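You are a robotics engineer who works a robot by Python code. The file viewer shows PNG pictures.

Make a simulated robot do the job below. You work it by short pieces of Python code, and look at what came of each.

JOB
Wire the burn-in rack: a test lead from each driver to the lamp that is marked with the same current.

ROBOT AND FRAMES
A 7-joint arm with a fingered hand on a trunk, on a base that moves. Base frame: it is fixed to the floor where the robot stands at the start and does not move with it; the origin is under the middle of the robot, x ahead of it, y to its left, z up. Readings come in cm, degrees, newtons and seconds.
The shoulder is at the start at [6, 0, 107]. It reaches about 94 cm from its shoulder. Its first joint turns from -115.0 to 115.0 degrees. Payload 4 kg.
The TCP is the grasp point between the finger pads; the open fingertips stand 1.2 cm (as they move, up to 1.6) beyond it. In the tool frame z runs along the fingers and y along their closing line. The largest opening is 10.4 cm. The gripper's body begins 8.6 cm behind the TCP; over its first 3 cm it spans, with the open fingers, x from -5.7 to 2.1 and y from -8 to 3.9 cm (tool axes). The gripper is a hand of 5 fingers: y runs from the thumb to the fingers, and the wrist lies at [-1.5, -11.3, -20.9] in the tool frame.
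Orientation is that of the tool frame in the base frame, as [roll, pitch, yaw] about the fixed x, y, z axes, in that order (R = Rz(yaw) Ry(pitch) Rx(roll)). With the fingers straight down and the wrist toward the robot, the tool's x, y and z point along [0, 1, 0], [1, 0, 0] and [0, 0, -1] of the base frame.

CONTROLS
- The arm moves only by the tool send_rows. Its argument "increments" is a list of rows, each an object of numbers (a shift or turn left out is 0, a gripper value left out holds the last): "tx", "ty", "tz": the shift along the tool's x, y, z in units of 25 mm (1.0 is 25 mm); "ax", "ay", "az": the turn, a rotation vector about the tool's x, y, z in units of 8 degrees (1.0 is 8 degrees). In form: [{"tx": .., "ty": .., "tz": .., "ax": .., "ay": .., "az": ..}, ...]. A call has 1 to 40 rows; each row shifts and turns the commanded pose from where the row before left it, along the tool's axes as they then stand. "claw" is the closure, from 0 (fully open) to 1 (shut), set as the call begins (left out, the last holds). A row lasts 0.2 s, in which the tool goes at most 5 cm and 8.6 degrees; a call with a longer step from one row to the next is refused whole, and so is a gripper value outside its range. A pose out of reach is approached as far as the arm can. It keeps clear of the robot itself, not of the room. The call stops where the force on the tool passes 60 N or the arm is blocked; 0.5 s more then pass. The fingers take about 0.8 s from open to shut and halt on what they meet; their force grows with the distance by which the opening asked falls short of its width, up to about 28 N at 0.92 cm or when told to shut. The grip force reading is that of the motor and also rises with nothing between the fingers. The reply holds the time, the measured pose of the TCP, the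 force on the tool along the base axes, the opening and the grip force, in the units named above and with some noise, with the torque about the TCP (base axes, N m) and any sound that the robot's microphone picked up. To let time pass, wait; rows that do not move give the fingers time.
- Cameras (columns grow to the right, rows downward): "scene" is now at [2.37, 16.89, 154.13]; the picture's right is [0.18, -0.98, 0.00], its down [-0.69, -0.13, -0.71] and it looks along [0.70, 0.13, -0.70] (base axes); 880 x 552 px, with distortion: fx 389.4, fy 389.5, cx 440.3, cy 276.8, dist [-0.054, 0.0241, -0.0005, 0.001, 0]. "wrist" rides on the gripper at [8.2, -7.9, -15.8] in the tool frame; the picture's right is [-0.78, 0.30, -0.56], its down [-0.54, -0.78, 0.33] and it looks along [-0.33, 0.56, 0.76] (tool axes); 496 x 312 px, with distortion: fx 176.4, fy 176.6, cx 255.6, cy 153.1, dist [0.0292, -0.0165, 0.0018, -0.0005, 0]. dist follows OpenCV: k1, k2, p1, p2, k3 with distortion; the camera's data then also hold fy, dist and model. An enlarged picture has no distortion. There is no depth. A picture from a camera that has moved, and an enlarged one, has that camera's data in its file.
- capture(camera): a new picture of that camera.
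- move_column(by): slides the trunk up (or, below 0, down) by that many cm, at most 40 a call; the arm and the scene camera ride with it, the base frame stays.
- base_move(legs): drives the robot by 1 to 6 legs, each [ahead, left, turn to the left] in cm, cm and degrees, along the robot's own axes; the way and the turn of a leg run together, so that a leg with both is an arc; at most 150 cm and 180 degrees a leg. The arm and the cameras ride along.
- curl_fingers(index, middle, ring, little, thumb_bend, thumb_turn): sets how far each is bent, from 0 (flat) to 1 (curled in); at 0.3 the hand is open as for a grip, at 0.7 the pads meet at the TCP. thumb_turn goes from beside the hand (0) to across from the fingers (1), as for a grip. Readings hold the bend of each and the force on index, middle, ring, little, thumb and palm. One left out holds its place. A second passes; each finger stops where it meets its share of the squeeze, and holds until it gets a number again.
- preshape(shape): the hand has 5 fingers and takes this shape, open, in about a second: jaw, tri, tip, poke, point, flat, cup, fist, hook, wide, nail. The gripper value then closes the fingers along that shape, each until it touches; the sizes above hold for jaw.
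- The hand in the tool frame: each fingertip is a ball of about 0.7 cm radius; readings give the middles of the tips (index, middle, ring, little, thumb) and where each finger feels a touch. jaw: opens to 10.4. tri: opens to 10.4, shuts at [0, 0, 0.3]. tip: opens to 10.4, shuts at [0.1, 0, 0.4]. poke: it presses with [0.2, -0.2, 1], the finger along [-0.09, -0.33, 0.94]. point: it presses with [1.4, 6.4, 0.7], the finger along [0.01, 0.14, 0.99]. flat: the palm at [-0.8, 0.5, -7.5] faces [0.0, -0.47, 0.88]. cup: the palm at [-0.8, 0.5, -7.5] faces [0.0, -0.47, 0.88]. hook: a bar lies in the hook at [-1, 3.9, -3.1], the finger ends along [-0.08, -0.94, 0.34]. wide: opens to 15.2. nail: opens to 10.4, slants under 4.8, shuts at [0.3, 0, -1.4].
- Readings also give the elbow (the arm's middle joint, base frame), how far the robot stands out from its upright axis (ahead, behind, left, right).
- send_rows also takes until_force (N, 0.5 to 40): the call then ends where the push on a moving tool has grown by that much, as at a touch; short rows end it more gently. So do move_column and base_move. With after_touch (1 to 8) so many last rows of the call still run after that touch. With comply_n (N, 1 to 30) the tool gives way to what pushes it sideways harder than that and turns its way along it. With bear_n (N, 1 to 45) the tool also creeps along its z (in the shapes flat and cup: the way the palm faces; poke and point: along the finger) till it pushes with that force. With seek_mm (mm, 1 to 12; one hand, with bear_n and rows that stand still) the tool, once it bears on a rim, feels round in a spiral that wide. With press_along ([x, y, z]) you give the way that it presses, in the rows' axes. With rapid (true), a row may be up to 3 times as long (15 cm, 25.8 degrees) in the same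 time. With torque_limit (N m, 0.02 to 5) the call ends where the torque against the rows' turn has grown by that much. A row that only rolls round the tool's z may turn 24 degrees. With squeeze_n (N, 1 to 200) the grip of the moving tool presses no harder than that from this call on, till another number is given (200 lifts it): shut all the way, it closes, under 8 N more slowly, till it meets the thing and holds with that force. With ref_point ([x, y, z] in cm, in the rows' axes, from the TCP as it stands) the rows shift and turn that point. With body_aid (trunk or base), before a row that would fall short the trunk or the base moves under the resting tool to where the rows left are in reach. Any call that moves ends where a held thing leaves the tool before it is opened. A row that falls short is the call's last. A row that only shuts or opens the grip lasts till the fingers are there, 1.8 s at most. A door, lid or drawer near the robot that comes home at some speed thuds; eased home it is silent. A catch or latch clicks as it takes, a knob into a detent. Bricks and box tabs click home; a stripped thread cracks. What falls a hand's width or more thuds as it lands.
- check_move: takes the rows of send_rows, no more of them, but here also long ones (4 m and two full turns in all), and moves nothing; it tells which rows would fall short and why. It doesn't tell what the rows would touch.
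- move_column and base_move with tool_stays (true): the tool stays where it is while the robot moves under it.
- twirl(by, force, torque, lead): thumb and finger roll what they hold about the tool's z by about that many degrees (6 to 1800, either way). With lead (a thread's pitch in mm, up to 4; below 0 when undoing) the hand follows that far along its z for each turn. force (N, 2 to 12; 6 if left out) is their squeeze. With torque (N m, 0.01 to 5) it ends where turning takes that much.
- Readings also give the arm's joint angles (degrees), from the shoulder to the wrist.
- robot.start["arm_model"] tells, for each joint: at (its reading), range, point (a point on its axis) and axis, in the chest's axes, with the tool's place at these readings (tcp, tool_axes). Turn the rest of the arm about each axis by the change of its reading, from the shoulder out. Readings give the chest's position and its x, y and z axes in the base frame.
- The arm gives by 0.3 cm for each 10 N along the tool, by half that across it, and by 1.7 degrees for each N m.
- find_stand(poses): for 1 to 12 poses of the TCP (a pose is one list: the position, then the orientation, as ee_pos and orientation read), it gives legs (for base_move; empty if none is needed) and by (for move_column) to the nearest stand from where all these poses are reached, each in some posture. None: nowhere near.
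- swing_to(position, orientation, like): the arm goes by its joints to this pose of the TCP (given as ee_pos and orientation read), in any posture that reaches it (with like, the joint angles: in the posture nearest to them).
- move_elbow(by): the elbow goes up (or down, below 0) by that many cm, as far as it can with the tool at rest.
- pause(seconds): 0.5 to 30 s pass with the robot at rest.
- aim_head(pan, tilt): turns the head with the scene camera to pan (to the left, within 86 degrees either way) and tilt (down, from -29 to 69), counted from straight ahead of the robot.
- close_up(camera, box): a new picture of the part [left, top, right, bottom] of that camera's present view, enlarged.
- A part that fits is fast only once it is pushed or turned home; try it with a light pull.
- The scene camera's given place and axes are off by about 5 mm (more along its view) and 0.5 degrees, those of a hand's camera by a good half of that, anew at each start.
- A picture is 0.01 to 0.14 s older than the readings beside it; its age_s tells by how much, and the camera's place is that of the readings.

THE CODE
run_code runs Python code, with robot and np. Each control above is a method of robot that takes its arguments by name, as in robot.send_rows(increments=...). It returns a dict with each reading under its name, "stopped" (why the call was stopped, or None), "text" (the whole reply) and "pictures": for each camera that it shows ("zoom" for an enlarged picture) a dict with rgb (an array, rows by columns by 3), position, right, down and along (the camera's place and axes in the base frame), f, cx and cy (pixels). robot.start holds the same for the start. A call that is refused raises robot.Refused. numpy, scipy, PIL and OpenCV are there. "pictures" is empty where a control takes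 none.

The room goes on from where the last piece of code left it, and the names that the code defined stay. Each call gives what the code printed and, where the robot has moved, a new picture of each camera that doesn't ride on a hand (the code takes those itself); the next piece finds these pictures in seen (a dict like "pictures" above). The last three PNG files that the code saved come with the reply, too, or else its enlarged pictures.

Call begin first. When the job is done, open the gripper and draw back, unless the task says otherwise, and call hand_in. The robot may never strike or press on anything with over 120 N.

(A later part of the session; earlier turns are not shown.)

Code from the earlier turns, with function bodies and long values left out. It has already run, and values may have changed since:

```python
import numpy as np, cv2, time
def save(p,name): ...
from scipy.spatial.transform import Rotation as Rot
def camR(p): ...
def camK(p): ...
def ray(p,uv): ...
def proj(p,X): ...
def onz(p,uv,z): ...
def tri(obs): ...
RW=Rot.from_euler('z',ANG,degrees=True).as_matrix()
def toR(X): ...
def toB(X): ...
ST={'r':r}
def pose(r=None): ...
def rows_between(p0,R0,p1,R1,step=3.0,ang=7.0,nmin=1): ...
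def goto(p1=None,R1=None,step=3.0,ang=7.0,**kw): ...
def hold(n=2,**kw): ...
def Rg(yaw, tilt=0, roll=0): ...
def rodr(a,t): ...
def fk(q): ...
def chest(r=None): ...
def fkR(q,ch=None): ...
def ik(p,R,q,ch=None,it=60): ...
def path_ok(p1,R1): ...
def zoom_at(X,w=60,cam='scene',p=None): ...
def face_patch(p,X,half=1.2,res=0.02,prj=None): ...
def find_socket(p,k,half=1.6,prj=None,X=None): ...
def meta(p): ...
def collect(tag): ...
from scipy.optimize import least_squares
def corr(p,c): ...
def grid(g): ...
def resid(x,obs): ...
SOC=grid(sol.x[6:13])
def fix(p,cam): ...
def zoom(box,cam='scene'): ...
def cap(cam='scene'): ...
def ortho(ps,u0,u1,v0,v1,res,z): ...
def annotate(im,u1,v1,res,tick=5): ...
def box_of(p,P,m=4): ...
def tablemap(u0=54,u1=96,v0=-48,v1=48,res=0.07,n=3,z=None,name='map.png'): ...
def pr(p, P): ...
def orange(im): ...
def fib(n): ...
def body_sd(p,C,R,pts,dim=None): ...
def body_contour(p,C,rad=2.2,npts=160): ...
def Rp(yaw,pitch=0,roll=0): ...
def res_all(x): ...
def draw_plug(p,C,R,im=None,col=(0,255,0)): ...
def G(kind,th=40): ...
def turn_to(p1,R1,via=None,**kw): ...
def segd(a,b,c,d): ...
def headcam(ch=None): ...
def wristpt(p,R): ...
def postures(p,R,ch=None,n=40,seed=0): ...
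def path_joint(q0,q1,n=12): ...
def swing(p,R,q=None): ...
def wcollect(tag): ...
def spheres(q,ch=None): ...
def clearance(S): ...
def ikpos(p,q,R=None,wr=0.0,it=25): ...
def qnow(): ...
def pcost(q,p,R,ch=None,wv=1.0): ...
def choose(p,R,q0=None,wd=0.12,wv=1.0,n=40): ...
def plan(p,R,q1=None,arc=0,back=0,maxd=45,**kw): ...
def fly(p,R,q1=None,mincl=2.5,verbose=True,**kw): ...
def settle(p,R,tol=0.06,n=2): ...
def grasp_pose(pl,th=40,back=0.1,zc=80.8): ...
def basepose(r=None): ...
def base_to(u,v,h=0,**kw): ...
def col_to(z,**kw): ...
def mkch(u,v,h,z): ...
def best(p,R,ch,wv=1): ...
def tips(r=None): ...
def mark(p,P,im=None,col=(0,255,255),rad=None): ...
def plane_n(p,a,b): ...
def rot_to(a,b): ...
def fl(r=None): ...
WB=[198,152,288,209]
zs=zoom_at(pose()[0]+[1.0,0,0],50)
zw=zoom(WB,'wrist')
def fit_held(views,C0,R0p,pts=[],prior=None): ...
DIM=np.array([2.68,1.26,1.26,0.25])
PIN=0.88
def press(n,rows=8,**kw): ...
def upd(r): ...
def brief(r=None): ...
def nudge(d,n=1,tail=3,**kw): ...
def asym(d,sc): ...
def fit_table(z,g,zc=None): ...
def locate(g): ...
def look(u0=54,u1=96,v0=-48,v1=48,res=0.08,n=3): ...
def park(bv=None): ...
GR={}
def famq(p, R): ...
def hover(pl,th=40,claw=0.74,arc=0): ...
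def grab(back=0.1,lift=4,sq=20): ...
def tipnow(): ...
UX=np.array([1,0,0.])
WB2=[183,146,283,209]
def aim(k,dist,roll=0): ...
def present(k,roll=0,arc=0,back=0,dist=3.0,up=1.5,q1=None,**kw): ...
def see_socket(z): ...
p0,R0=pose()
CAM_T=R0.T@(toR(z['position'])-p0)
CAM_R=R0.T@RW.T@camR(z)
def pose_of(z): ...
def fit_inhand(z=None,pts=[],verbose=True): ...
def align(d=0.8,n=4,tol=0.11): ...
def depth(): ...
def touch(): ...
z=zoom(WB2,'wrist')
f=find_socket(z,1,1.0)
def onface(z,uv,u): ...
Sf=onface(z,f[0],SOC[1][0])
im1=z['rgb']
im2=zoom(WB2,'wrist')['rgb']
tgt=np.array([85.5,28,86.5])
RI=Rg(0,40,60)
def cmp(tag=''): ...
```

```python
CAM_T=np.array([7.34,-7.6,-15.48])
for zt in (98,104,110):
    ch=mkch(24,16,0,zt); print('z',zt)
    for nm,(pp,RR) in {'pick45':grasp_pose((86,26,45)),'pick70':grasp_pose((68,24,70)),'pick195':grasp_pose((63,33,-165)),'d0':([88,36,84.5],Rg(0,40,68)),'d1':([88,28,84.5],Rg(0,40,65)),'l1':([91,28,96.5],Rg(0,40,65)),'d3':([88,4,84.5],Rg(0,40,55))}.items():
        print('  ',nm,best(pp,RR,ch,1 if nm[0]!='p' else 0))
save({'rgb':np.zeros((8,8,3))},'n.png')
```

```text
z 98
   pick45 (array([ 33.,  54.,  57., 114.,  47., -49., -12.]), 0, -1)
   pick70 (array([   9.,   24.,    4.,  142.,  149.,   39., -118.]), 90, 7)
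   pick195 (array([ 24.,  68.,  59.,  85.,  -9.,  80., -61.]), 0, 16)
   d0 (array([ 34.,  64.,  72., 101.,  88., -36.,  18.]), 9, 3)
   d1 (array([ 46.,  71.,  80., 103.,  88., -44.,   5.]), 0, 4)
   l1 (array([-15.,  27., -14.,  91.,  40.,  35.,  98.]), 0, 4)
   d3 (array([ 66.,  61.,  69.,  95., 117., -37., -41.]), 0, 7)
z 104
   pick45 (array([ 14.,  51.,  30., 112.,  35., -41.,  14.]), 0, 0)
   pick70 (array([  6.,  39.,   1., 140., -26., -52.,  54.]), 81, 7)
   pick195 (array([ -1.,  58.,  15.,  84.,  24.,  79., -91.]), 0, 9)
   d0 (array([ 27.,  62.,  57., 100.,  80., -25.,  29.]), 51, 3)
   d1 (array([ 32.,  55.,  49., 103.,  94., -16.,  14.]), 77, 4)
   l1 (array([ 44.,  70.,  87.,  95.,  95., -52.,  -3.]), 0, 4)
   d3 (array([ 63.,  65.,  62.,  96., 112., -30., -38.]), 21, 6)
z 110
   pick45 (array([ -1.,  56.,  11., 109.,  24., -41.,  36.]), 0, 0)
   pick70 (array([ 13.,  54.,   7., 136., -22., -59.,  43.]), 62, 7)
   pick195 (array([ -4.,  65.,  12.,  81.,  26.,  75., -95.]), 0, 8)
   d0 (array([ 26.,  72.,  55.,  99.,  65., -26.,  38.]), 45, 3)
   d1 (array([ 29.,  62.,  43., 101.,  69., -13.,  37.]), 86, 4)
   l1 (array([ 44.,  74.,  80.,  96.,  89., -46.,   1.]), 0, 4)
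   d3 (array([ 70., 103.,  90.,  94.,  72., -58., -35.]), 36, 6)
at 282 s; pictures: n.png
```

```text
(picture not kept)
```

```python
def park(bv=None,zt=None,bu=23):
    p0=pose()[0]
    if p0[2]<96: goto([min(p0[0],82),p0[1],98])
    b=basepose(); z0=chest()[0][2]
    chs=[chest(),mkch(bu,b[1] if bv is None else bv,0,zt or z0)]
    for q1 in (65,58,50,42,34,25,15):
        q=np.array([q1,18,5,118,0,-38,30.])
        if min(clearance(spheres(q,c)).min() for c in chs)>7: break
    else: raise Exception('no park')
    p,R,_=fkR(q); r=fly(p,R,q,verbose=False,maxd=60)
    if zt: col_to(zt)
    if bv is not None: print('base',base_to(bu,bv))
    return r
def look(u0=54,u1=96,v0=-48,v1=48,res=0.08,n=3):
    b=basepose(); h=headcam(); d=np.array([74,(v0+v1)/2,80])-h
    upd(robot.aim_head(pan=float(np.degrees(np.arctan2(d[1],d[0]))*0.6-b[2]),tilt=50)); return tablemap(u0,u1,v0,v1,res,n)
def famq(p,R,wv=0):
    p=np.array(p,float); c,C=chest(); w=C.T@(wristpt(p,R)-c); az=-np.degrees(np.arctan2(w[1],w[0]-6)); out=[]
    for d in (0,15,30,45,60,-15):
        for q5 in (-140,-70,0,60,110,150):
            q,e=ik(p,R,[az+d,50+d/3,d*1.2,100,q5,-50,20])
            if e<1e-3 and q[5]<0: out.append((pcost(q,p,R,wv=wv)+0.15*abs(q[2]-30)+0.05*abs(q[6]-20)+0.05*np.abs(q-qnow()).sum(),q))
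    if not out: return choose(p,R,wv=wv)
    return min(out,key=lambda o:o[0])[1]
def grab(back=0.1,lift=4,sq=20):
    pl=GR['pl']; gp,gR=grasp_pose(pl,GR['th'],back,zc=80.95)
    goto(gp+[0,0,0.55],gR,step=0.8,ang=3); hold(1); z=zoom(WB,'wrist'); e=gp+[0,0,0.55]-pose_of(z)[0]; e[2]=0
    if np.linalg.norm(e)>0.08: nudge(e,tail=1)
    r=nudge([0,0,-1.2],n=10,tail=0,until_force=3); r=hold(2); print('touch',brief())
    if pose()[0][2]>gp[2]+0.33: GR['im1']=zoom(WB,'wrist')['rgb']; save({'rgb':np.hstack([GR['im0'],GR['im1']])},'w.png'); raise Exception('touched high')
    hold(6,claw=1.0,squeeze_n=8); r=hold(5,claw=1.0,squeeze_n=sq); print('closed',brief())
    z=zoom(WB,'wrist'); GR['im1']=z['rgb']; p0,R0=pose_of(z); GR['zt']=p0[2]; GR['tips0']=np.array(r['fingertips'])[[0,4]]
    GR['dz']=-0.42; print('cam z at grasp %.2f'%p0[2]); fit_inhand(z)
    if lift: nudge([0,0,lift],n=int(np.ceil(lift/0.8)),tail=2); print('lifted',brief())
park(16,100); upd(robot.aim_head(pan=0,tilt=50))
x=locate((86.3,26.5,45)); hover(x,th=37); grab()
z,C,Rq=fit_inhand(zoom(WB,'wrist'))
save({'rgb':np.hstack([GR['im0'],GR['im1'],draw_plug(z,C,Rq)])},'w.png')
```

```text
base [22.72 16.17 -0.25]
locate [85.95 26.51 49.89] 0.9
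fly 2 clear 6.5 low 88.9 [ 34.  36.  57. 115.  65. -35. -24.]
wrist fit [85.74 26.5  49.56] 0.66 d [-0.21 -0.01 -0.34] [ 28.  49.  49. 110.  50. -39. -15.]
touch p=[85.71 26.09 81.26] F=[0.1 0.1 0.4] gap=2.91 ff=0.0,0.7
closed p=[85.62 26.28 81.2 ] F=[-0.1 -0.3  0.3] gap=1.05 ff=8.0,8.0
cam z at grasp 81.18
in hand [ 0.43  0.22 -0.52] rpy [-6. -0.  3.] cost 8 mid [ 0.23  0.19 -0.17] lag [-0.01 -0.08 -0.02]
lifted p=[85.65 26.1  85.07] F=[ 0.1 -0.   0.2] gap=1.05 ff=7.9,8.0
in hand [ 0.43  0.23 -0.52] rpy [-6. -0.  2.] cost 8 mid [ 0.23  0.19 -0.17] lag [0.06 0.01 0.03]
at 305 s; pictures: scene, w.png
```

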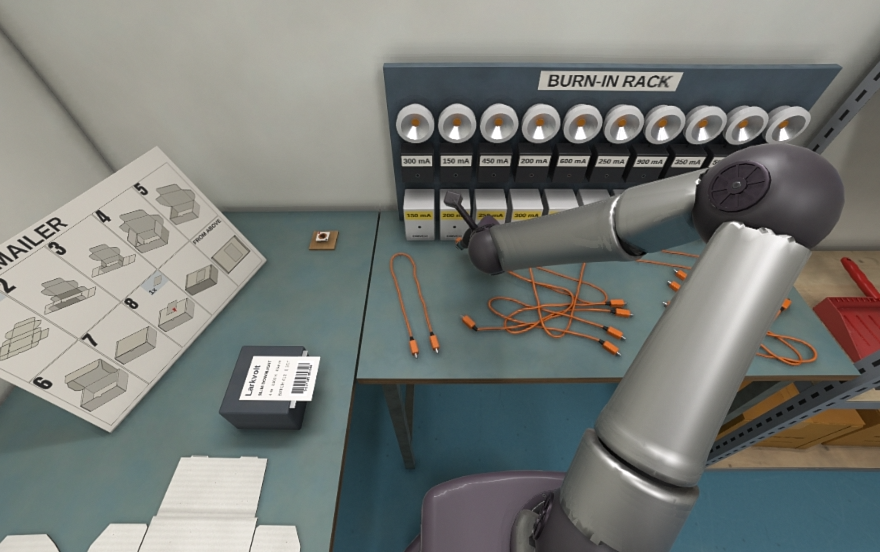

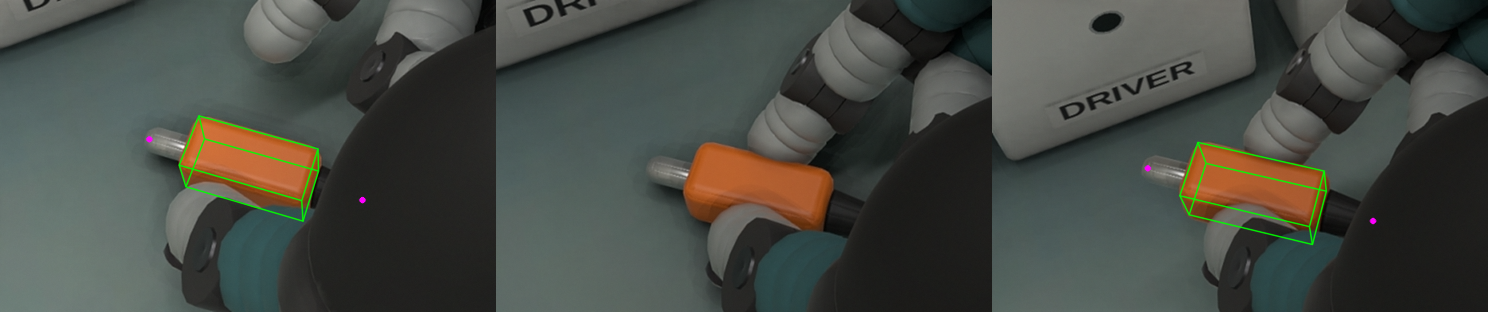

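```python
def present(k,roll=65,arc=0,back=0,dist=2.5,up=1.2,q1=None,**kw):
    GR['k']=k; GR['roll']=roll; p,R=aim(k,dist,roll); p=p+[0,0,up]
    fly(p,R,famq(p,R,1) if q1 is None else q1,arc=arc,back=back,maxd=35,**kw); print(brief())
present(1,65,mincl=2)
p,R=aim(1,1.5,65); goto(p,R,step=0.6); hold(2)
zw,C,Rq=fit_inhand(zoom(WB2,'wrist')); zs=zoom_at(C,45)
def show2(zs,zw,C,Rq,extra=None):
    a=draw_plug(zs,C,Rq); b=draw_plug(zw,C,Rq)
    if extra is not None: a=mark(zs,extra,a); b=mark(zw,extra,b)
    uv=pr(zs,C); x=int(np.clip(uv[0]-220,0,440)); y=int(np.clip(uv[1]-200,0,548-400))
    b=cv2.resize(b,None,fx=400/312,fy=400/312,interpolation=cv2.INTER_CUBIC)
    ST['crop']=(x,y); return np.hstack([a[y:y+400,x:x+440],b[:400]])
save({'rgb':show2(zs,zw,C,Rq)},'w.png'); print(ST['crop'])
```

```text
fly 2 clear 2.7 low 82.7 [ 45.  64.  74. 102. 101. -38.  -2.]
p=[85.96 27.44 85.81] F=[-0.8  0.   0.8] gap=0.55 ff=9.7,9.4
in hand [ 0.29  0.26 -0.62] rpy [-15.   0.  13.] cost 8 mid [ 0.13  0.16 -0.31] lag [ 0.15  0.   -0.  ]
(220, 74)
at 309 s; pictures: scene, w.png
```

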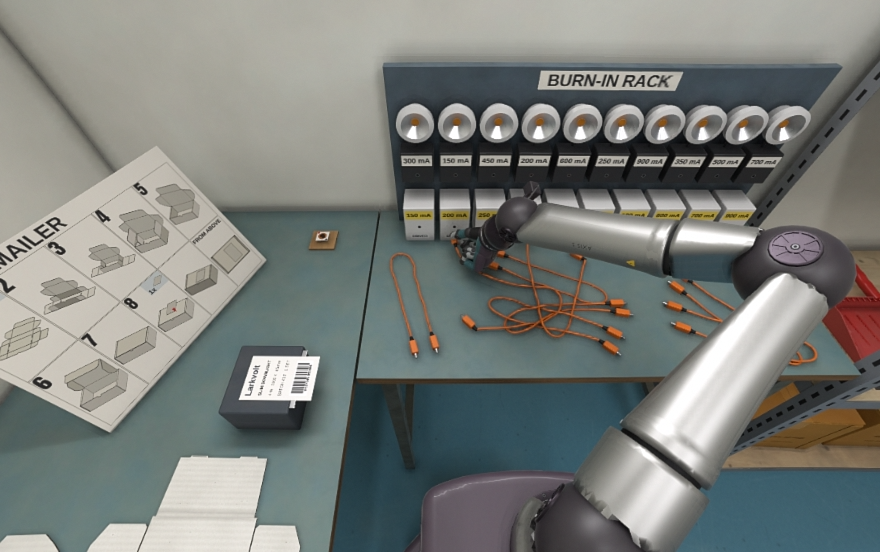

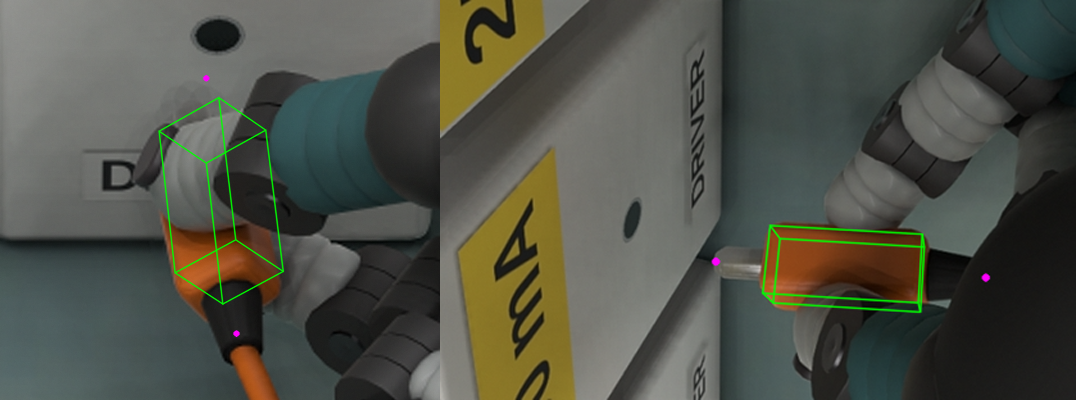

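```python
def cable_end(z,C,Rq,rad=0.7):
    # end of the thin orange cable at the black boot
    s=z['f']/((toB(C)-z['position'])@z['along']); m=orange(z['rgb']).astype(np.uint8)
    m=cv2.morphologyEx(m,cv2.MORPH_OPEN,np.ones((3,3),np.uint8))
    k=max(3,int(0.55*s)|1); body=cv2.dilate(cv2.morphologyEx(m,cv2.MORPH_OPEN,cv2.getStructuringElement(cv2.MORPH_ELLIPSE,(k,k))),np.ones((int(0.2*s)|1,)*2,np.uint8))
    thin=m&(1-body); g=np.asarray(z['rgb']).astype(float).max(2)
    dark=(cv2.GaussianBlur(g,(0,0),1)<62).astype(np.uint8); near=cv2.dilate(dark,np.ones((7,7),np.uint8))
    yy,xx=np.nonzero(thin&near); uv=pr(z,C-Rq[:,0]*(DIM[0]/2+1.0)); d=np.hypot(xx-uv[0],yy-uv[1]); ok=d<rad*s
    if ok.sum()<8: return None
    P=np.c_[xx[ok],yy[ok]].astype(float); c=np.median(P,0); P=P[np.linalg.norm(P-c,axis=1)<0.3*s]
    return P.mean(0) if len(P)>5 else None
def fit2(zs,zw,C,Rq,pts=[],verbose=True):
    pts=list(pts); ce=cable_end(zs,C,Rq)
    if ce is not None and not any(p[0] is zs and p[1]<0 for p in pts): pts.append((zs,-DIM[0]/2-1.0,ce))
    p0,R0=pose_of(zw); Rpl=R0@G('n',GR['th']).T
    Rs=rot_to(Rpl[:,0],Rq[:,0])@Rpl
    C,Rq,cost=fit_held([zs,zw],C,Rs,pts)
    GR['tip_t']=R0.T@(C+Rq[:,0]*(DIM[0]/2+PIN)-p0); GR['ax_t']=R0.T@Rq[:,0]; GR['cost']=cost; GR['Rq_t']=R0.T@Rq; GR['C_t']=R0.T@(C-p0)
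    tp=np.array(ST['r']['fingertips'])[[0,4]]@G('n',GR['th']).T
    if verbose: print('2view in hand',Rpl.T@(C-p0),'rpy',np.round(Rot.from_matrix(Rpl.T@Rq).as_euler('xyz',degrees=True)),'cost %.0f'%cost,'ce',ce is not None,'tips',tp[0],tp[1])
    return C,Rq
C2,Rq2=fit2(zs,zw,C,Rq)
for z in (zs,zw):
    f=find_socket(z,1,1.0); print(f[0]-pr(z,SOC[1]))
im=show2(zs,zw,C2,Rq2); raw=np.clip((zs['rgb'][74:474,220:660].astype(float)-60)*2.2,0,255)
save({'rgb':np.hstack([raw,im])},'w.png')
```

```text
2view in hand [ 0.39  0.04 -0.89] rpy [-5.  4. 20.] cost 28 ce True tips [ 0.3  -0.95 -0.24] [-0.04  1.26 -0.39]
[1.32 2.99]
[-8.71  5.73]
at 309 s; pictures: w.png
```

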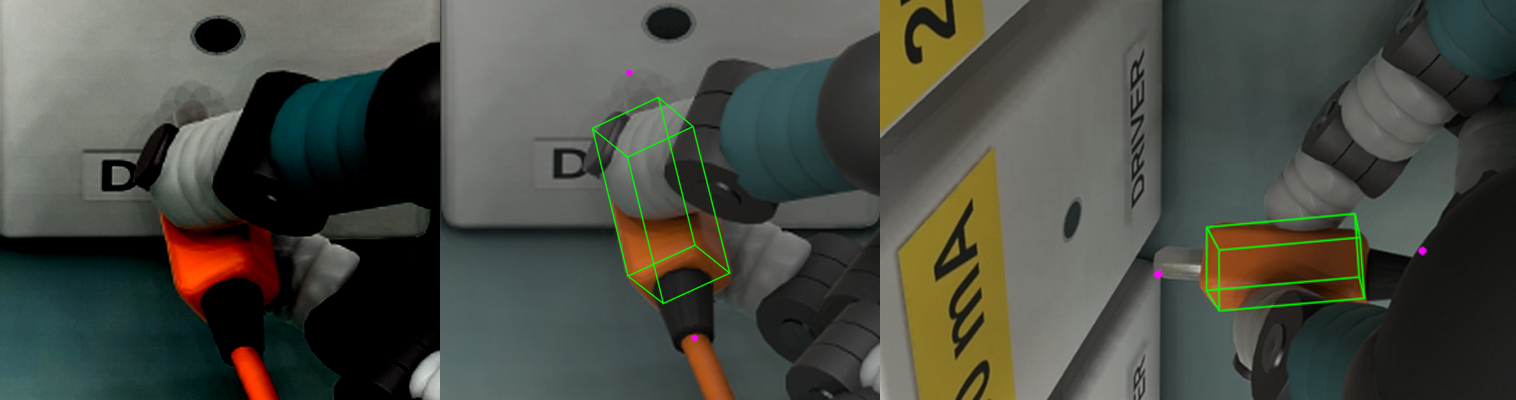

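```python
def regist(z,k,verbose=False):
    f=find_socket(z,k,1.0)
    if f is None: print('no socket in',z['cam']); return z,np.zeros(3)
    v=toR(ray(z,f[0])[0]); o=toR(z['position']); S=SOC[k]; d=S-(o+v*((S-o)@v))
    q=dict(z); q['position']=z['position']+toB(d); return q,d
zs1,ds=regist(zs,1); zw1,dw=regist(zw,1); print(ds,dw)
C2,Rq2=fit2(zs1,zw1,C+dw,Rq)
print(C2+Rq2[:,0]*2.22-SOC[1],Rq2[:,0])
im=show2(zs1,zw1,C2,Rq2)
save({'rgb':im},'w.png')
```

```text
[0.03 0.02 0.03] [-0.14 -0.09 -0.15]
2view in hand [ 0.33  0.18 -0.81] rpy [-13.   4.  12.] cost 25 ce True tips [ 0.3  -0.95 -0.24] [-0.04  1.26 -0.39]
[-1.68  0.37  0.16] [0.98 0.13 0.12]
at 309 s; pictures: w.png
```

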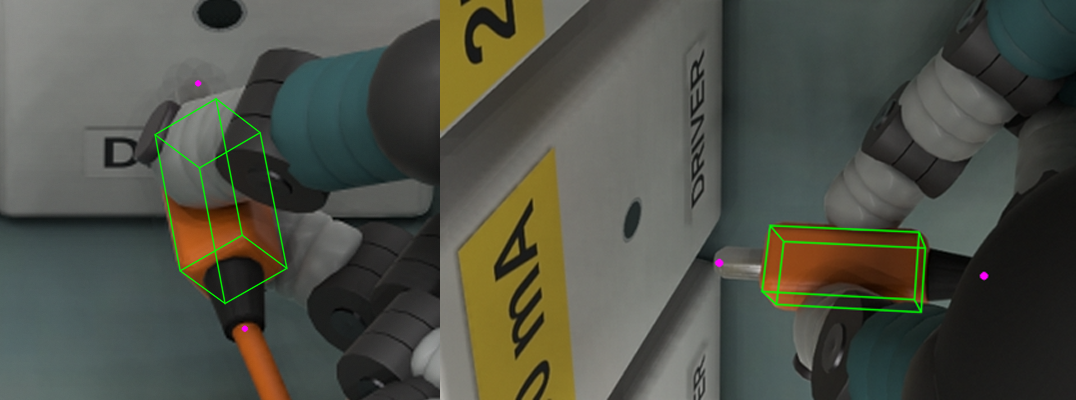

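```python
def observe(first=False,verbose=True):
    k=GR['k']; zw0=zoom(WB2,'wrist'); zw,dw=regist(zw0,k)
    if first or 'C_t' not in GR: _,C,Rq=fit_inhand(zw,verbose=False)
    else:
        p0,R0=pose_of(zw); C=p0+R0@GR['C_t']; Rq=R0@GR['Rq_t']
    zs,ds=regist(zoom_at(C+[0.5,0,0],50),k)
    C,Rq=fit2(zs,zw,C,Rq,verbose=verbose); T=C+Rq[:,0]*(DIM[0]/2+PIN)
    GR.update(zs=zs,zw=zw,C=C,Rq=Rq,T=T,uoff=T[0]-SOC[k][0]-pose_of(zw0)[0][0])
    GR['ima']=show2(zs,zw,C,Rq,[T+[SOC[k][0]-T[0],0,0]])
    print('tip-socket',T-SOC[k],'axis',Rq[:,0],'reg',dw)
    return T,Rq[:,0]
def move_rel(d,dR=None,about=None,step=0.6,ang=2.5,tail=2,**kw):
    p0,R0=pose(); dR=np.eye(3) if dR is None else dR; about=p0 if about is None else about
    rows=rows_between(p0,R0,about+dR@(p0-about)+d,dR@R0,step,ang)
    return upd(robot.send_rows(increments=rows+[{'tx':0}]*tail,**kw))
def align(d=0.9,n=4,tol=0.1,first=True):
    k=GR['k']
    for i in range(n):
        T,a=observe(first and i==0); e=SOC[k]+[-d,0,0]-T
        if (np.abs(e[1:]).max()<tol and abs(e[0])<0.3 and a[0]>0.9965) or i==n-1: break
        dR=rot_to(a,UX) if a[0]<0.998 else None
        move_rel(e,dR,pose()[0]+pose()[1]@GR['tip_t'])
    save({'rgb':GR['ima']},'w.png'); return np.abs(e[1:]).max()<1.6*tol
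def depth(z=None):
    z=z or zoom(WB2,'wrist'); GR['imt']=z['rgb']; return pose_of(z)[0][0]+GR['uoff']
def touch(F=2.0,to=0.55):
    d=to-(GR['T'][0]-SOC[GR['k']][0])
    r=nudge([d,0,0],n=int(np.ceil(d/0.08)),tail=0,until_force=F); st=r['stopped']; r=hold(2); dp=depth()
    print('touch depth %.2f'%dp,'stopped' if st else 'free',brief()); return dp
ok=align(first=False); print(ok)
if ok:
    touch(); save({'rgb':GR['imt']},'t.png')
```

```text
2view in hand [ 0.33  0.18 -0.82] rpy [-12.   4.  12.] cost 25 ce True tips [ 0.3  -0.95 -0.24] [-0.04  1.26 -0.39]
tip-socket [-1.68  0.38  0.15] axis [0.98 0.13 0.12] reg [-0.14 -0.09 -0.15]
no socket in wrist
2view in hand [ 0.39  0.06 -0.99] rpy [-6.  6. 15.] cost 26 ce True tips [ 0.3  -0.95 -0.24] [-0.04  1.26 -0.39]
tip-socket [-0.63  0.34 -0.14] axis [1.   0.04 0.04] reg [0. 0. 0.]
2view in hand [ 0.33  0.17 -0.83] rpy [-10.   6.  11.] cost 25 ce True tips [ 0.3  -0.95 -0.24] [-0.04  1.26 -0.39]
tip-socket [-1.11  0.03 -0.  ] axis [ 1.    0.02 -0.02] reg [-0.16 -0.01 -0.08]
True
touch depth 0.10 stopped p=[88.73 27.27 84.94] F=[-2.  -0.7 -1.6] gap=0.28 ff=13.2,11.4
at 317 s; pictures: scene, w.png, t.png
```

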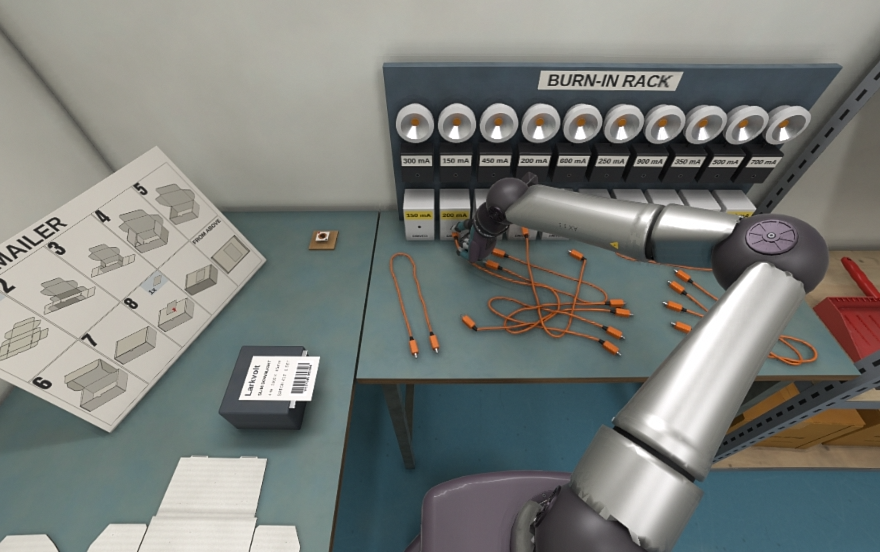

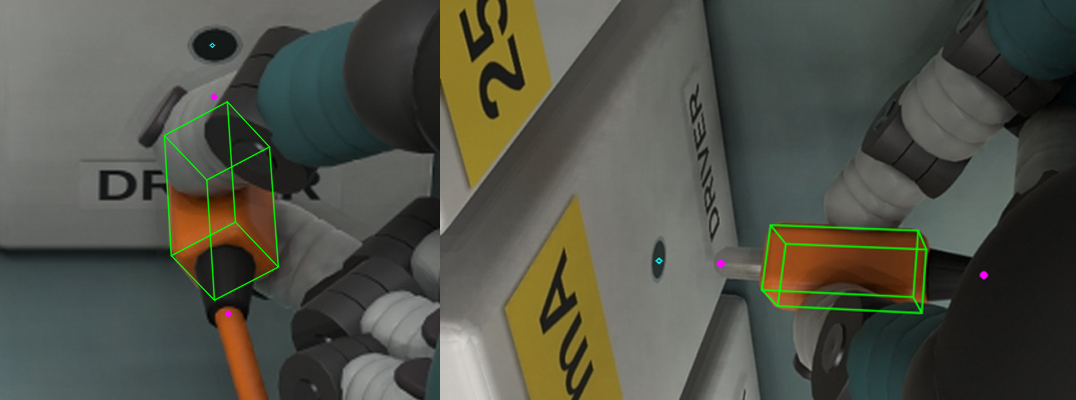

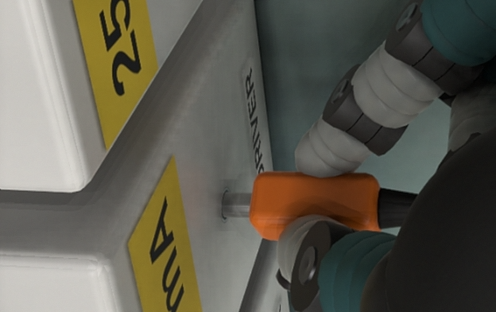

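```python
ims=[]
for F,n in ((5,6),(9,8),(14,12)):
    r=press(F,n); print(F,'depth %.2f'%depth(),brief()); ims.append(GR['imt'])
save({'rgb':np.hstack(ims)},'w.png')
```

```text
5 depth 0.33 p=[88.77 27.21 84.85] F=[-2.7 -1.3 -1.2] gap=0.18 ff=21.7,19.8
9 depth 0.52 p=[89.13 27.19 84.89] F=[-6.3 -2.7 -1. ] gap=0.17 ff=22.0,19.9
14 depth 0.76 p=[89.4  27.09 84.81] F=[-11.6  -4.   -0.8] gap=0.14 ff=22.1,20.4
at 323 s; pictures: scene, w.png
```

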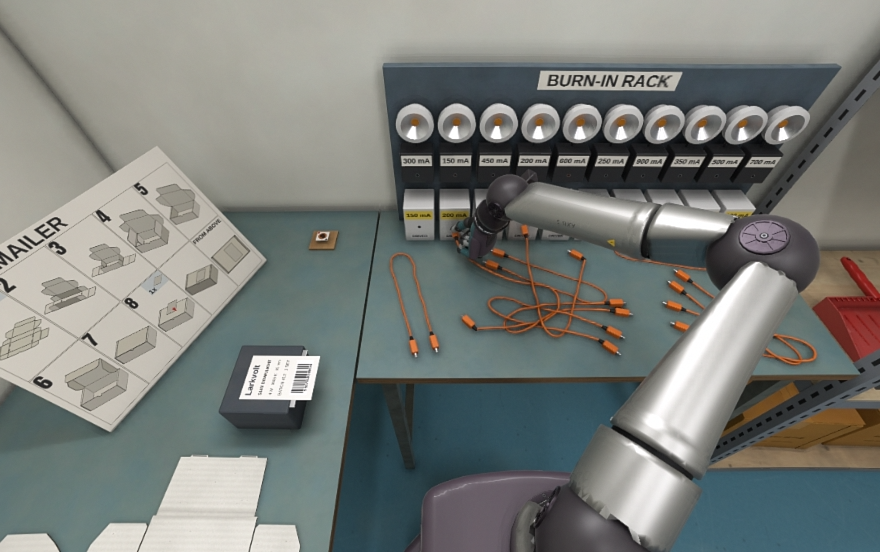

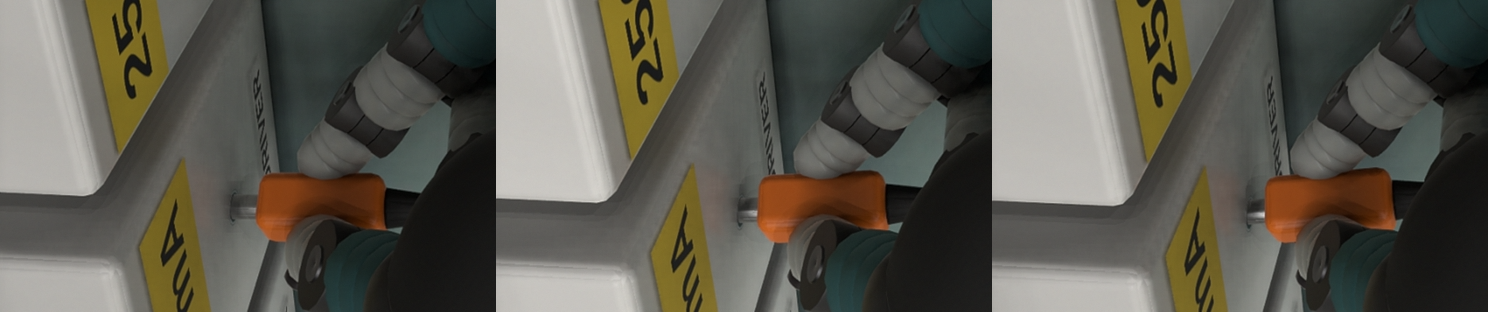

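```python
zs=zoom_at(SOC[1]+[-1.5,0,0],50); zs,_=regist(zs,1) if False else (zs,0)
im=draw_plug(zs,SOC[1]+[-1.34-0.35,0,0],Rp(0,0,50))
print(np.array(ST['r']['fingertips'])[[0,4]]@G('n',GR['th']).T,ST['r']['wrist_torque'])
save({'rgb':im[60:500,200:700]},'w.png')
```

```text
[[ 0.35 -1.06 -0.28]
 [-0.43  0.93 -0.54]] [-0.05, 0.07, -0.01]
at 323 s; pictures: w.png
```

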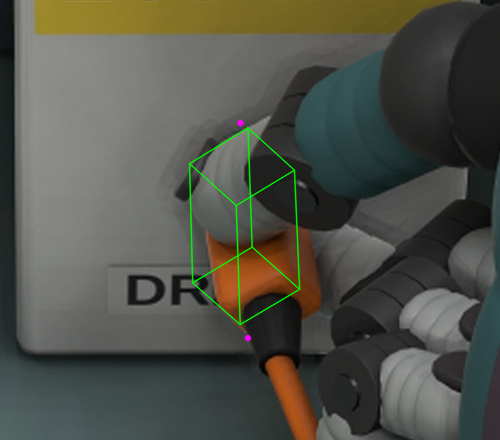

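```python
r=nudge([0,0.35,0.12],n=4); print('depth %.2f'%depth(),brief()); ims=[GR['imt']]
r=press(14,10); print('depth %.2f'%depth(),brief()); ims.append(GR['imt'])
zs=zoom_at(SOC[1]+[-1.5,0,0],50)
im=draw_plug(zs,SOC[1]+[-1.34,0,0],Rp(0,0,50))
save({'rgb':np.hstack(ims+[im[140:452,250:650]])},'w.png')
```

```text
depth 0.90 p=[89.55 27.25 85.  ] F=[-10.9  -6.4  -2.3] gap=0.09 ff=24.8,19.9
HEARD 326.5 snap
depth 1.27 p=[89.86 27.27 84.98] F=[-11.4  -6.5  -2. ] gap=0.09 ff=23.9,20.5
at 326 s; pictures: scene, w.png
```

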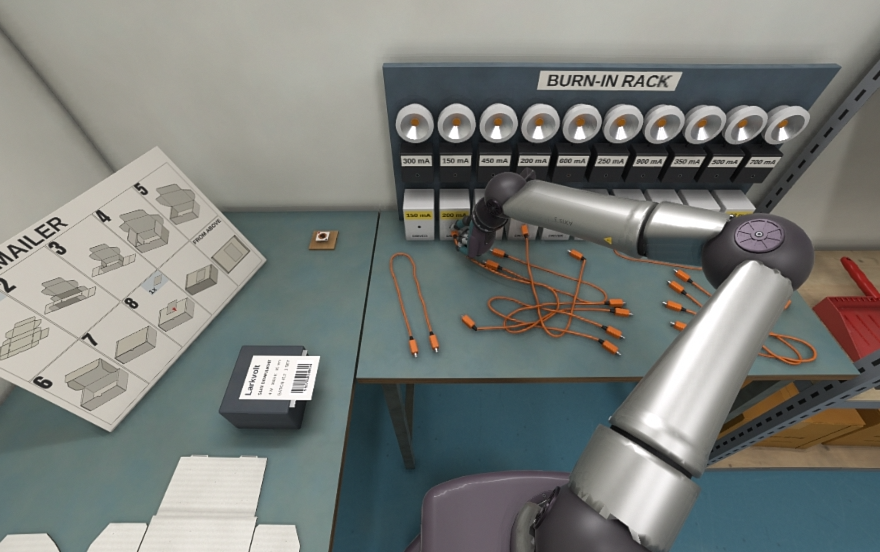

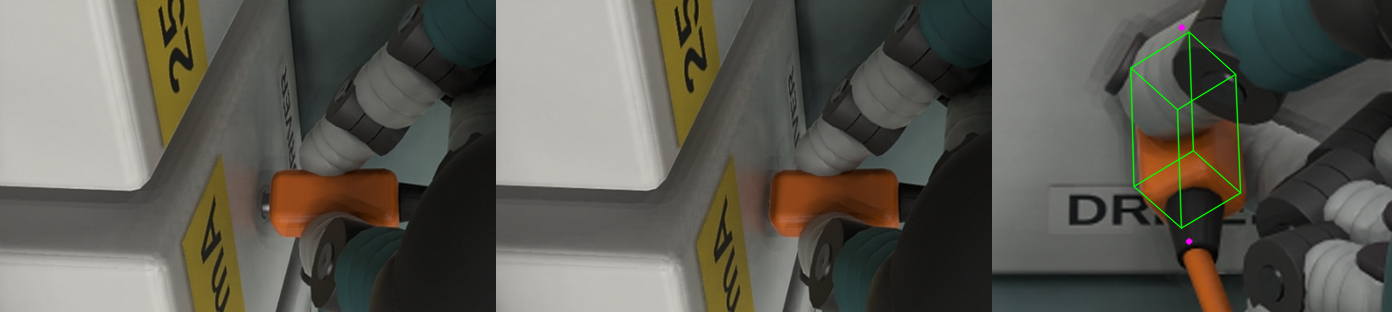

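```python
def Fm(): return toR(ST['r'].get('mean force',ST['r']['ft_force']))
def release(pull=True):
    k=GR['k']
    for i in range(6):
        F=Fm(); want=np.array([1.8 if pull else 0,0,0]); e=F-want
        if np.linalg.norm(e)<1.2 or (F[0]>1.2 and np.abs(F[1:]).max()<2.5): break
        nudge(np.clip(e*[0.055,0.035,0.035],-0.6,0.6),n=2)
    print('pull',brief(),'depth %.2f'%depth()); im1=GR['imt']
    nudge([0.1,0,0],tail=0); hold(5,claw=0.76); p0,R0=pose()
    nudge(-3*R0[:,2],n=4,tail=1); im2=zoom(WB2,'wrist')['rgb']
    nudge([-1.5,0,4],n=3,tail=1); print(brief())
    GR.pop('C_t',None); save({'rgb':np.hstack([im1,im2])},'w.png')
release(); park(); ps=look(54,96,-15,48,0.07,2)
```

```text
pull p=[89.49 27.19 84.83] F=[ 1.8 -0.5 -1. ] gap=0.01 ff=22.7,21.2 depth 0.86
p=[86.17 25.39 90.18] F=[ 0.8 -0.2  0. ] gap=2.67 ff=0.1,0.0
at 344 s; pictures: scene, w.png, map.png
```

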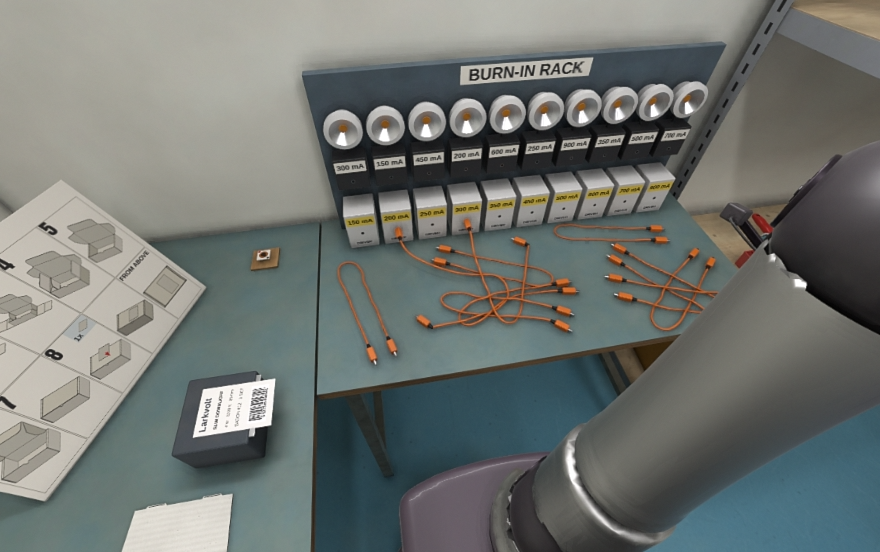

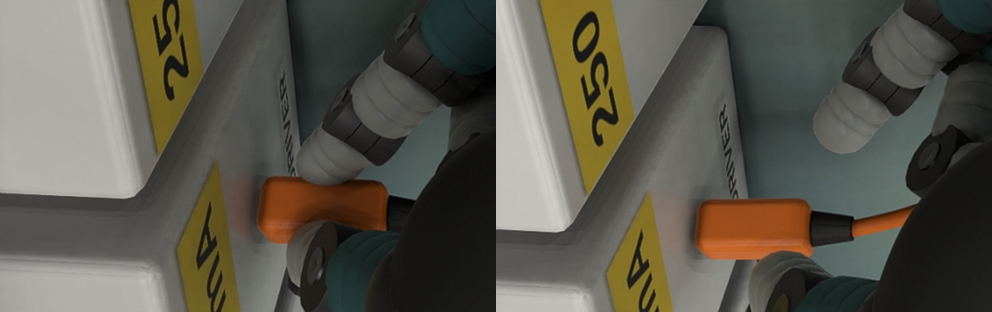

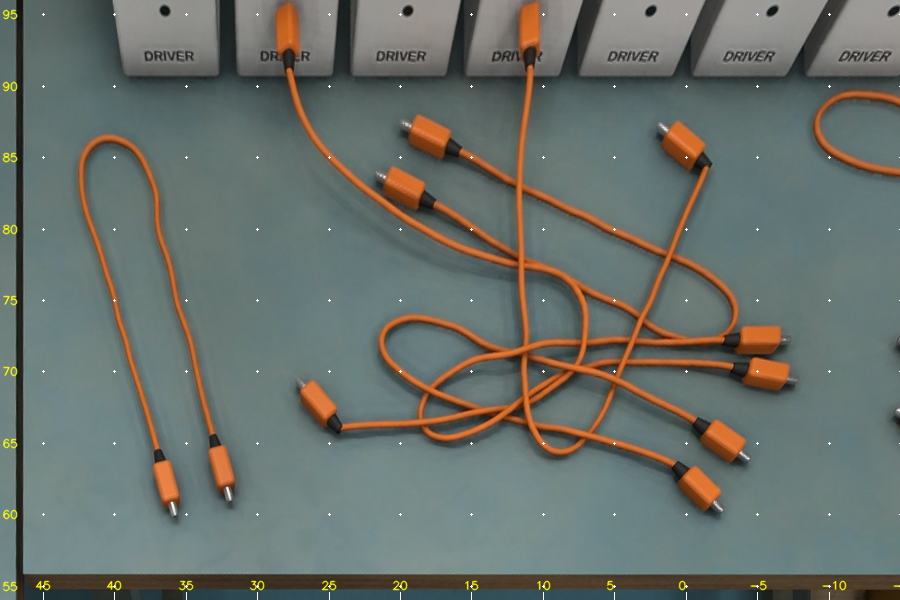

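```python
x=locate((62.16,36.38,195)); hover(x,th=40,arc=4)
gp,gR=grasp_pose(GR['pl'],40,0.1,zc=80.95)
goto(gp+[0,0,0.55],gR,step=0.8,ang=3); r=nudge([0,0,-1.2],n=10,tail=0,until_force=3); r=hold(2); print('touch',brief(),tips())
zs=zoom_at(np.r_[x[:2],81.5],60); save({'rgb':mark(zs,tips(),rad=0.7)},'a.png')
```

```text
locate [ 62.12  36.35 195.17] 0.87
fly 4 clear 8.9 low 88.9 [ -14.   43.    2.   82. -144.  -93.   94.]
wrist fit [ 62.21  35.87 195.44] 0.64 d [ 0.09 -0.48  0.27] [ -15.   50.   -0.   83. -143.  -88.   87.]
touch p=[62.43 36.07 81.27] F=[-0.5 -0.4  0.8] gap=2.57 ff=0.0,0.7 [[61.7  37.85 80.95]
 [62.81 34.13 81.02]]
at 358 s; pictures: scene, a.png
```

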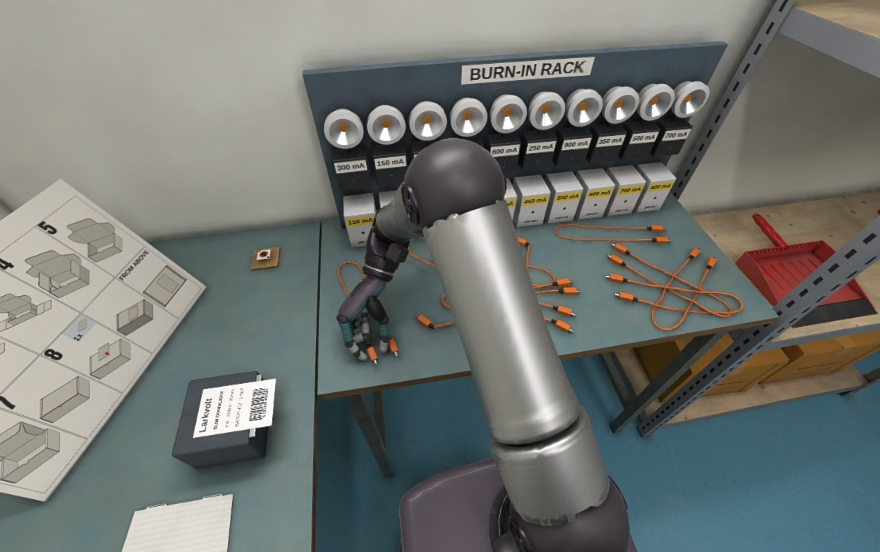

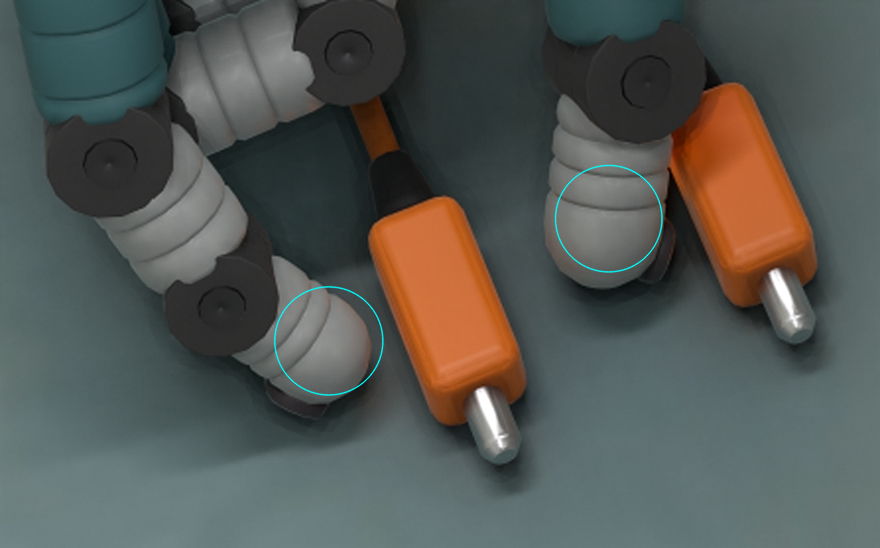

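```python
def close(lift=4,sq=20):
    hold(6,claw=1.0,squeeze_n=8); r=hold(5,claw=1.0,squeeze_n=sq); print('closed',brief())
    z=zoom(WB,'wrist'); GR['im1']=z['rgb']; GR['tips0']=np.array(r['fingertips'])[[0,4]]; GR['dz']=-0.5; GR.pop('C_t',None)
    z,C,Rq=fit_inhand(z); GR['im1']=draw_plug(z,C,Rq)
    if lift: nudge([0,0,lift],n=int(np.ceil(lift/0.8)),tail=1)
def carry(p,yaw,roll=0,q1=None,**kw):
    R=Rg(yaw,GR['th'],roll); p=np.array(p,float); q,e=ik(p,R,qnow() if q1 is None else q1)
    fly(p,R,q,maxd=30,**kw); z,C,Rq=fit_inhand(zoom(WB,'wrist')); return draw_plug(z,C,Rq)
nudge([0,0.2,0],tail=1); close(); ims=[GR['im1']]
ims.append(carry([67,38,86],140)); ims.append(carry([73,39,86],85))
save({'rgb':np.hstack(ims)},'w.png'); print(qnow())
```

```text
closed p=[62.31 36.39 81.19] F=[-0.1 -0.4  1.6] gap=0.88 ff=9.4,8.7
in hand [ 0.38 -0.03 -0.6 ] rpy [-18.  -0.   4.] cost 9 mid [ 0.25 -0.01 -0.19] lag [ 0.19 -0.2  -0.02]
fly 2 clear 3.9 low 83.9 [  -9.   35.   -4.  106. -111.  -60.  100.]
in hand [ 0.46  0.02 -0.6 ] rpy [-14.  -0.   0.] cost 10 mid [ 0.36  0.05 -0.18] lag [ 0.12 -0.1   0.16]
fly 3 clear 4.7 low 84.7 [-22.  26.  -6. 124. -39. -26.  81.]
in hand [ 0.44  0.01 -0.61] rpy [-12.  -0.  -0.] cost 10 mid [ 0.36  0.05 -0.21] lag [ 0.14 -0.02  0.05]
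[-21.9  25.9  -5.6 123.8 -39.9 -26.1  81.4]
at 371 s; pictures: scene, w.png
```

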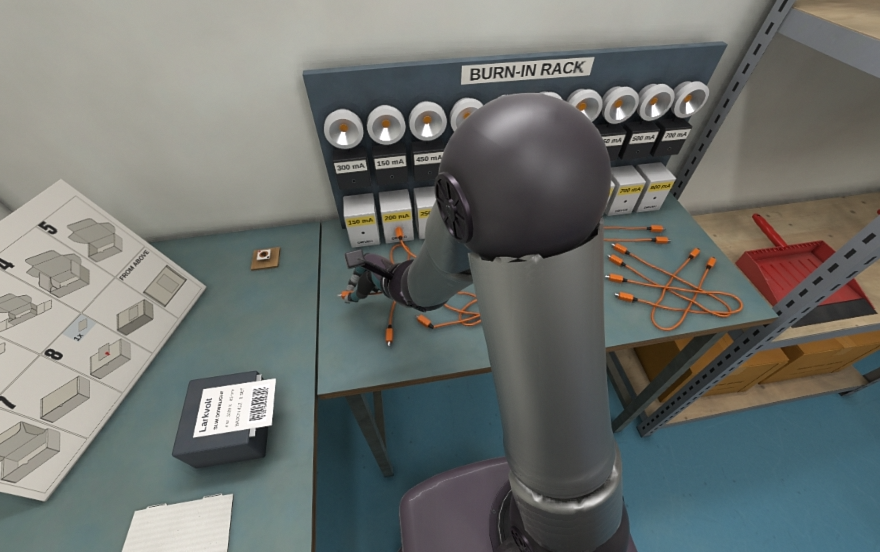

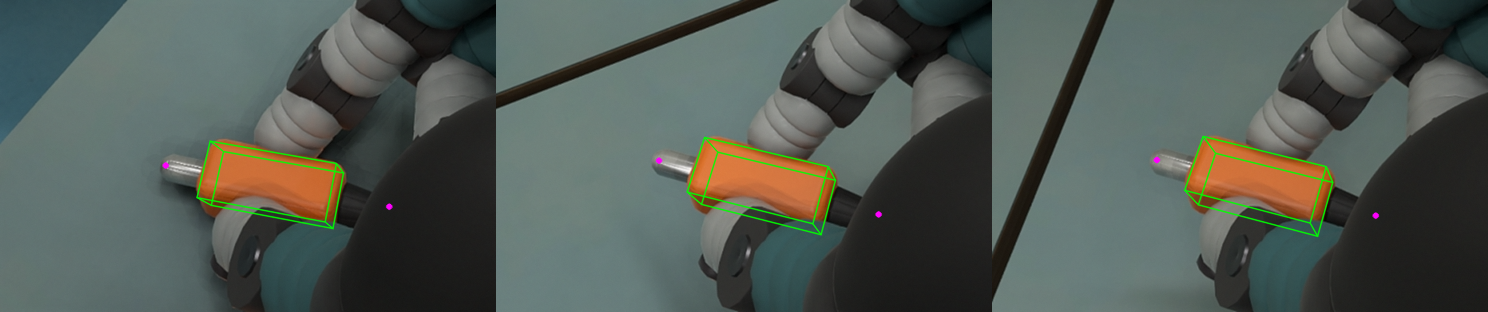

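```python
PIN=0.95
def finger_mask(z,rays,zw):
    p0,R0=pose_of(zw); tp=np.array(ST['r']['fingertips'])[[0,4]]; o=toR(z['position']); v=toR(rays); keep=np.ones(len(v),bool)
    pts=[(tp[0]+[-0.1,-0.05,0.1],0.8)]+[(tp[1]+[-0.05,-0.05,0.15]+t*np.array([0,-0.5,-0.85]),0.92+0.05*t) for t in (0,0.7,1.4,2.1,2.8)]
    for c,r in pts:
        w=p0+R0@c-o; keep&=np.linalg.norm(w-(v@w)[:,None]*v,axis=1)>r
    return keep
def fit_held(views,C0,R0p,pts=[],prior=None):
    cs=[]
    for z in views:
        c=body_contour(z,C0,npts=200)
        if c is not None:
            c=c[finger_mask(z,c,views[-1])]
            if len(c)>10: cs.append((z,c))
    GR['cs']=cs
    def un(x): return C0+x[:3],R0p@Rot.from_rotvec(x[3:]).as_matrix()
    def f(x,sc):
        C,R=un(x); out=[]
        for z,c in cs: out.append(asym(body_sd(z,C,R,c)/0.03,sc)*0.35)
        for z,s,uv in pts:
            X=C+R[:,0]*s; d=(toB(X)-z['position'])@z['along']; out.append((pr(z,X)-uv)*d/z['f']/0.04)
        out.append(x/np.array([.6,.6,.6,.25,.3,.3]))
        if prior: out.append(prior(C,R))
        return np.concatenate(out)
    bestv=None
    for rl in (0,-0.3,0.3):
        x=np.r_[0,0,0,rl,0,0]
        for sc in (4,1.5): s=least_squares(f,x,args=(sc,),max_nfev=25); x=s.x
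        if bestv is None or s.cost<bestv.cost: bestv=s
    return un(bestv.x)+(bestv.cost,)
im=carry([82,37,86.5],30,15,q1=[10,45,30,108,45,-35,20])
present(0,66,mincl=2)
ok=align(); print(ok); save({'rgb':im},'a.png')
```

```text
fly 5 clear 4.8 low 84.8 [ -4.  35.  31. 106.  93. -39.  -5.]
in hand [ 0.48 -0.14 -0.61] rpy [-24.   0.   5.] cost 9 mid [ 0.36  0.05 -0.21] lag [ 0.03 -0.1   0.  ]
fly 2 clear 2.9 low 82.9 [ 33.  63.  73. 100.  94. -41.  16.]
p=[85.87 35.66 86.16] F=[-0.5  0.3 -0.7] gap=0.76 ff=8.9,8.8
no socket in scene
2view in hand [ 0.36  0.17 -0.54] rpy [-3. -3.  5.] cost 12 ce True tips [ 0.23 -1.01 -0.3 ] [ 0.27  1.19 -0.12]
tip-socket [-2.68 -0.07  1.63] axis [ 1.   -0.05  0.01] reg [-0.2   0.01 -0.1 ]
no socket in scene
2view in hand [ 0.41  0.17 -0.57] rpy [ 2. -2.  1.] cost 15 ce True tips [ 0.23 -1.01 -0.3 ] [ 0.27  1.19 -0.12]
tip-socket [-0.85 -0.05 -0.01] axis [ 1.   -0.07 -0.05] reg [-0.2   0.07 -0.04]
no socket in scene
2view in hand [ 0.42  0.16 -0.5 ] rpy [-2. -4. -0.] cost 10 ce True tips [ 0.23 -1.01 -0.3 ] [ 0.34  1.13 -0.13]
tip-socket [-0.8  -0.04 -0.12] axis [ 1.   -0.03 -0.  ] reg [-0.08 -0.1  -0.13]
2view in hand [ 0.46  0.12 -0.63] rpy [-0. -2. -1.] cost 12 ce True tips [ 0.23 -1.01 -0.3 ] [ 0.34  1.13 -0.13]
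tip-socket [-0.95  0.   -0.19] axis [ 1.   -0.01 -0.03] reg [-0.08  0.03 -0.01]
False
at 385 s; pictures: scene, w.png, a.png
```

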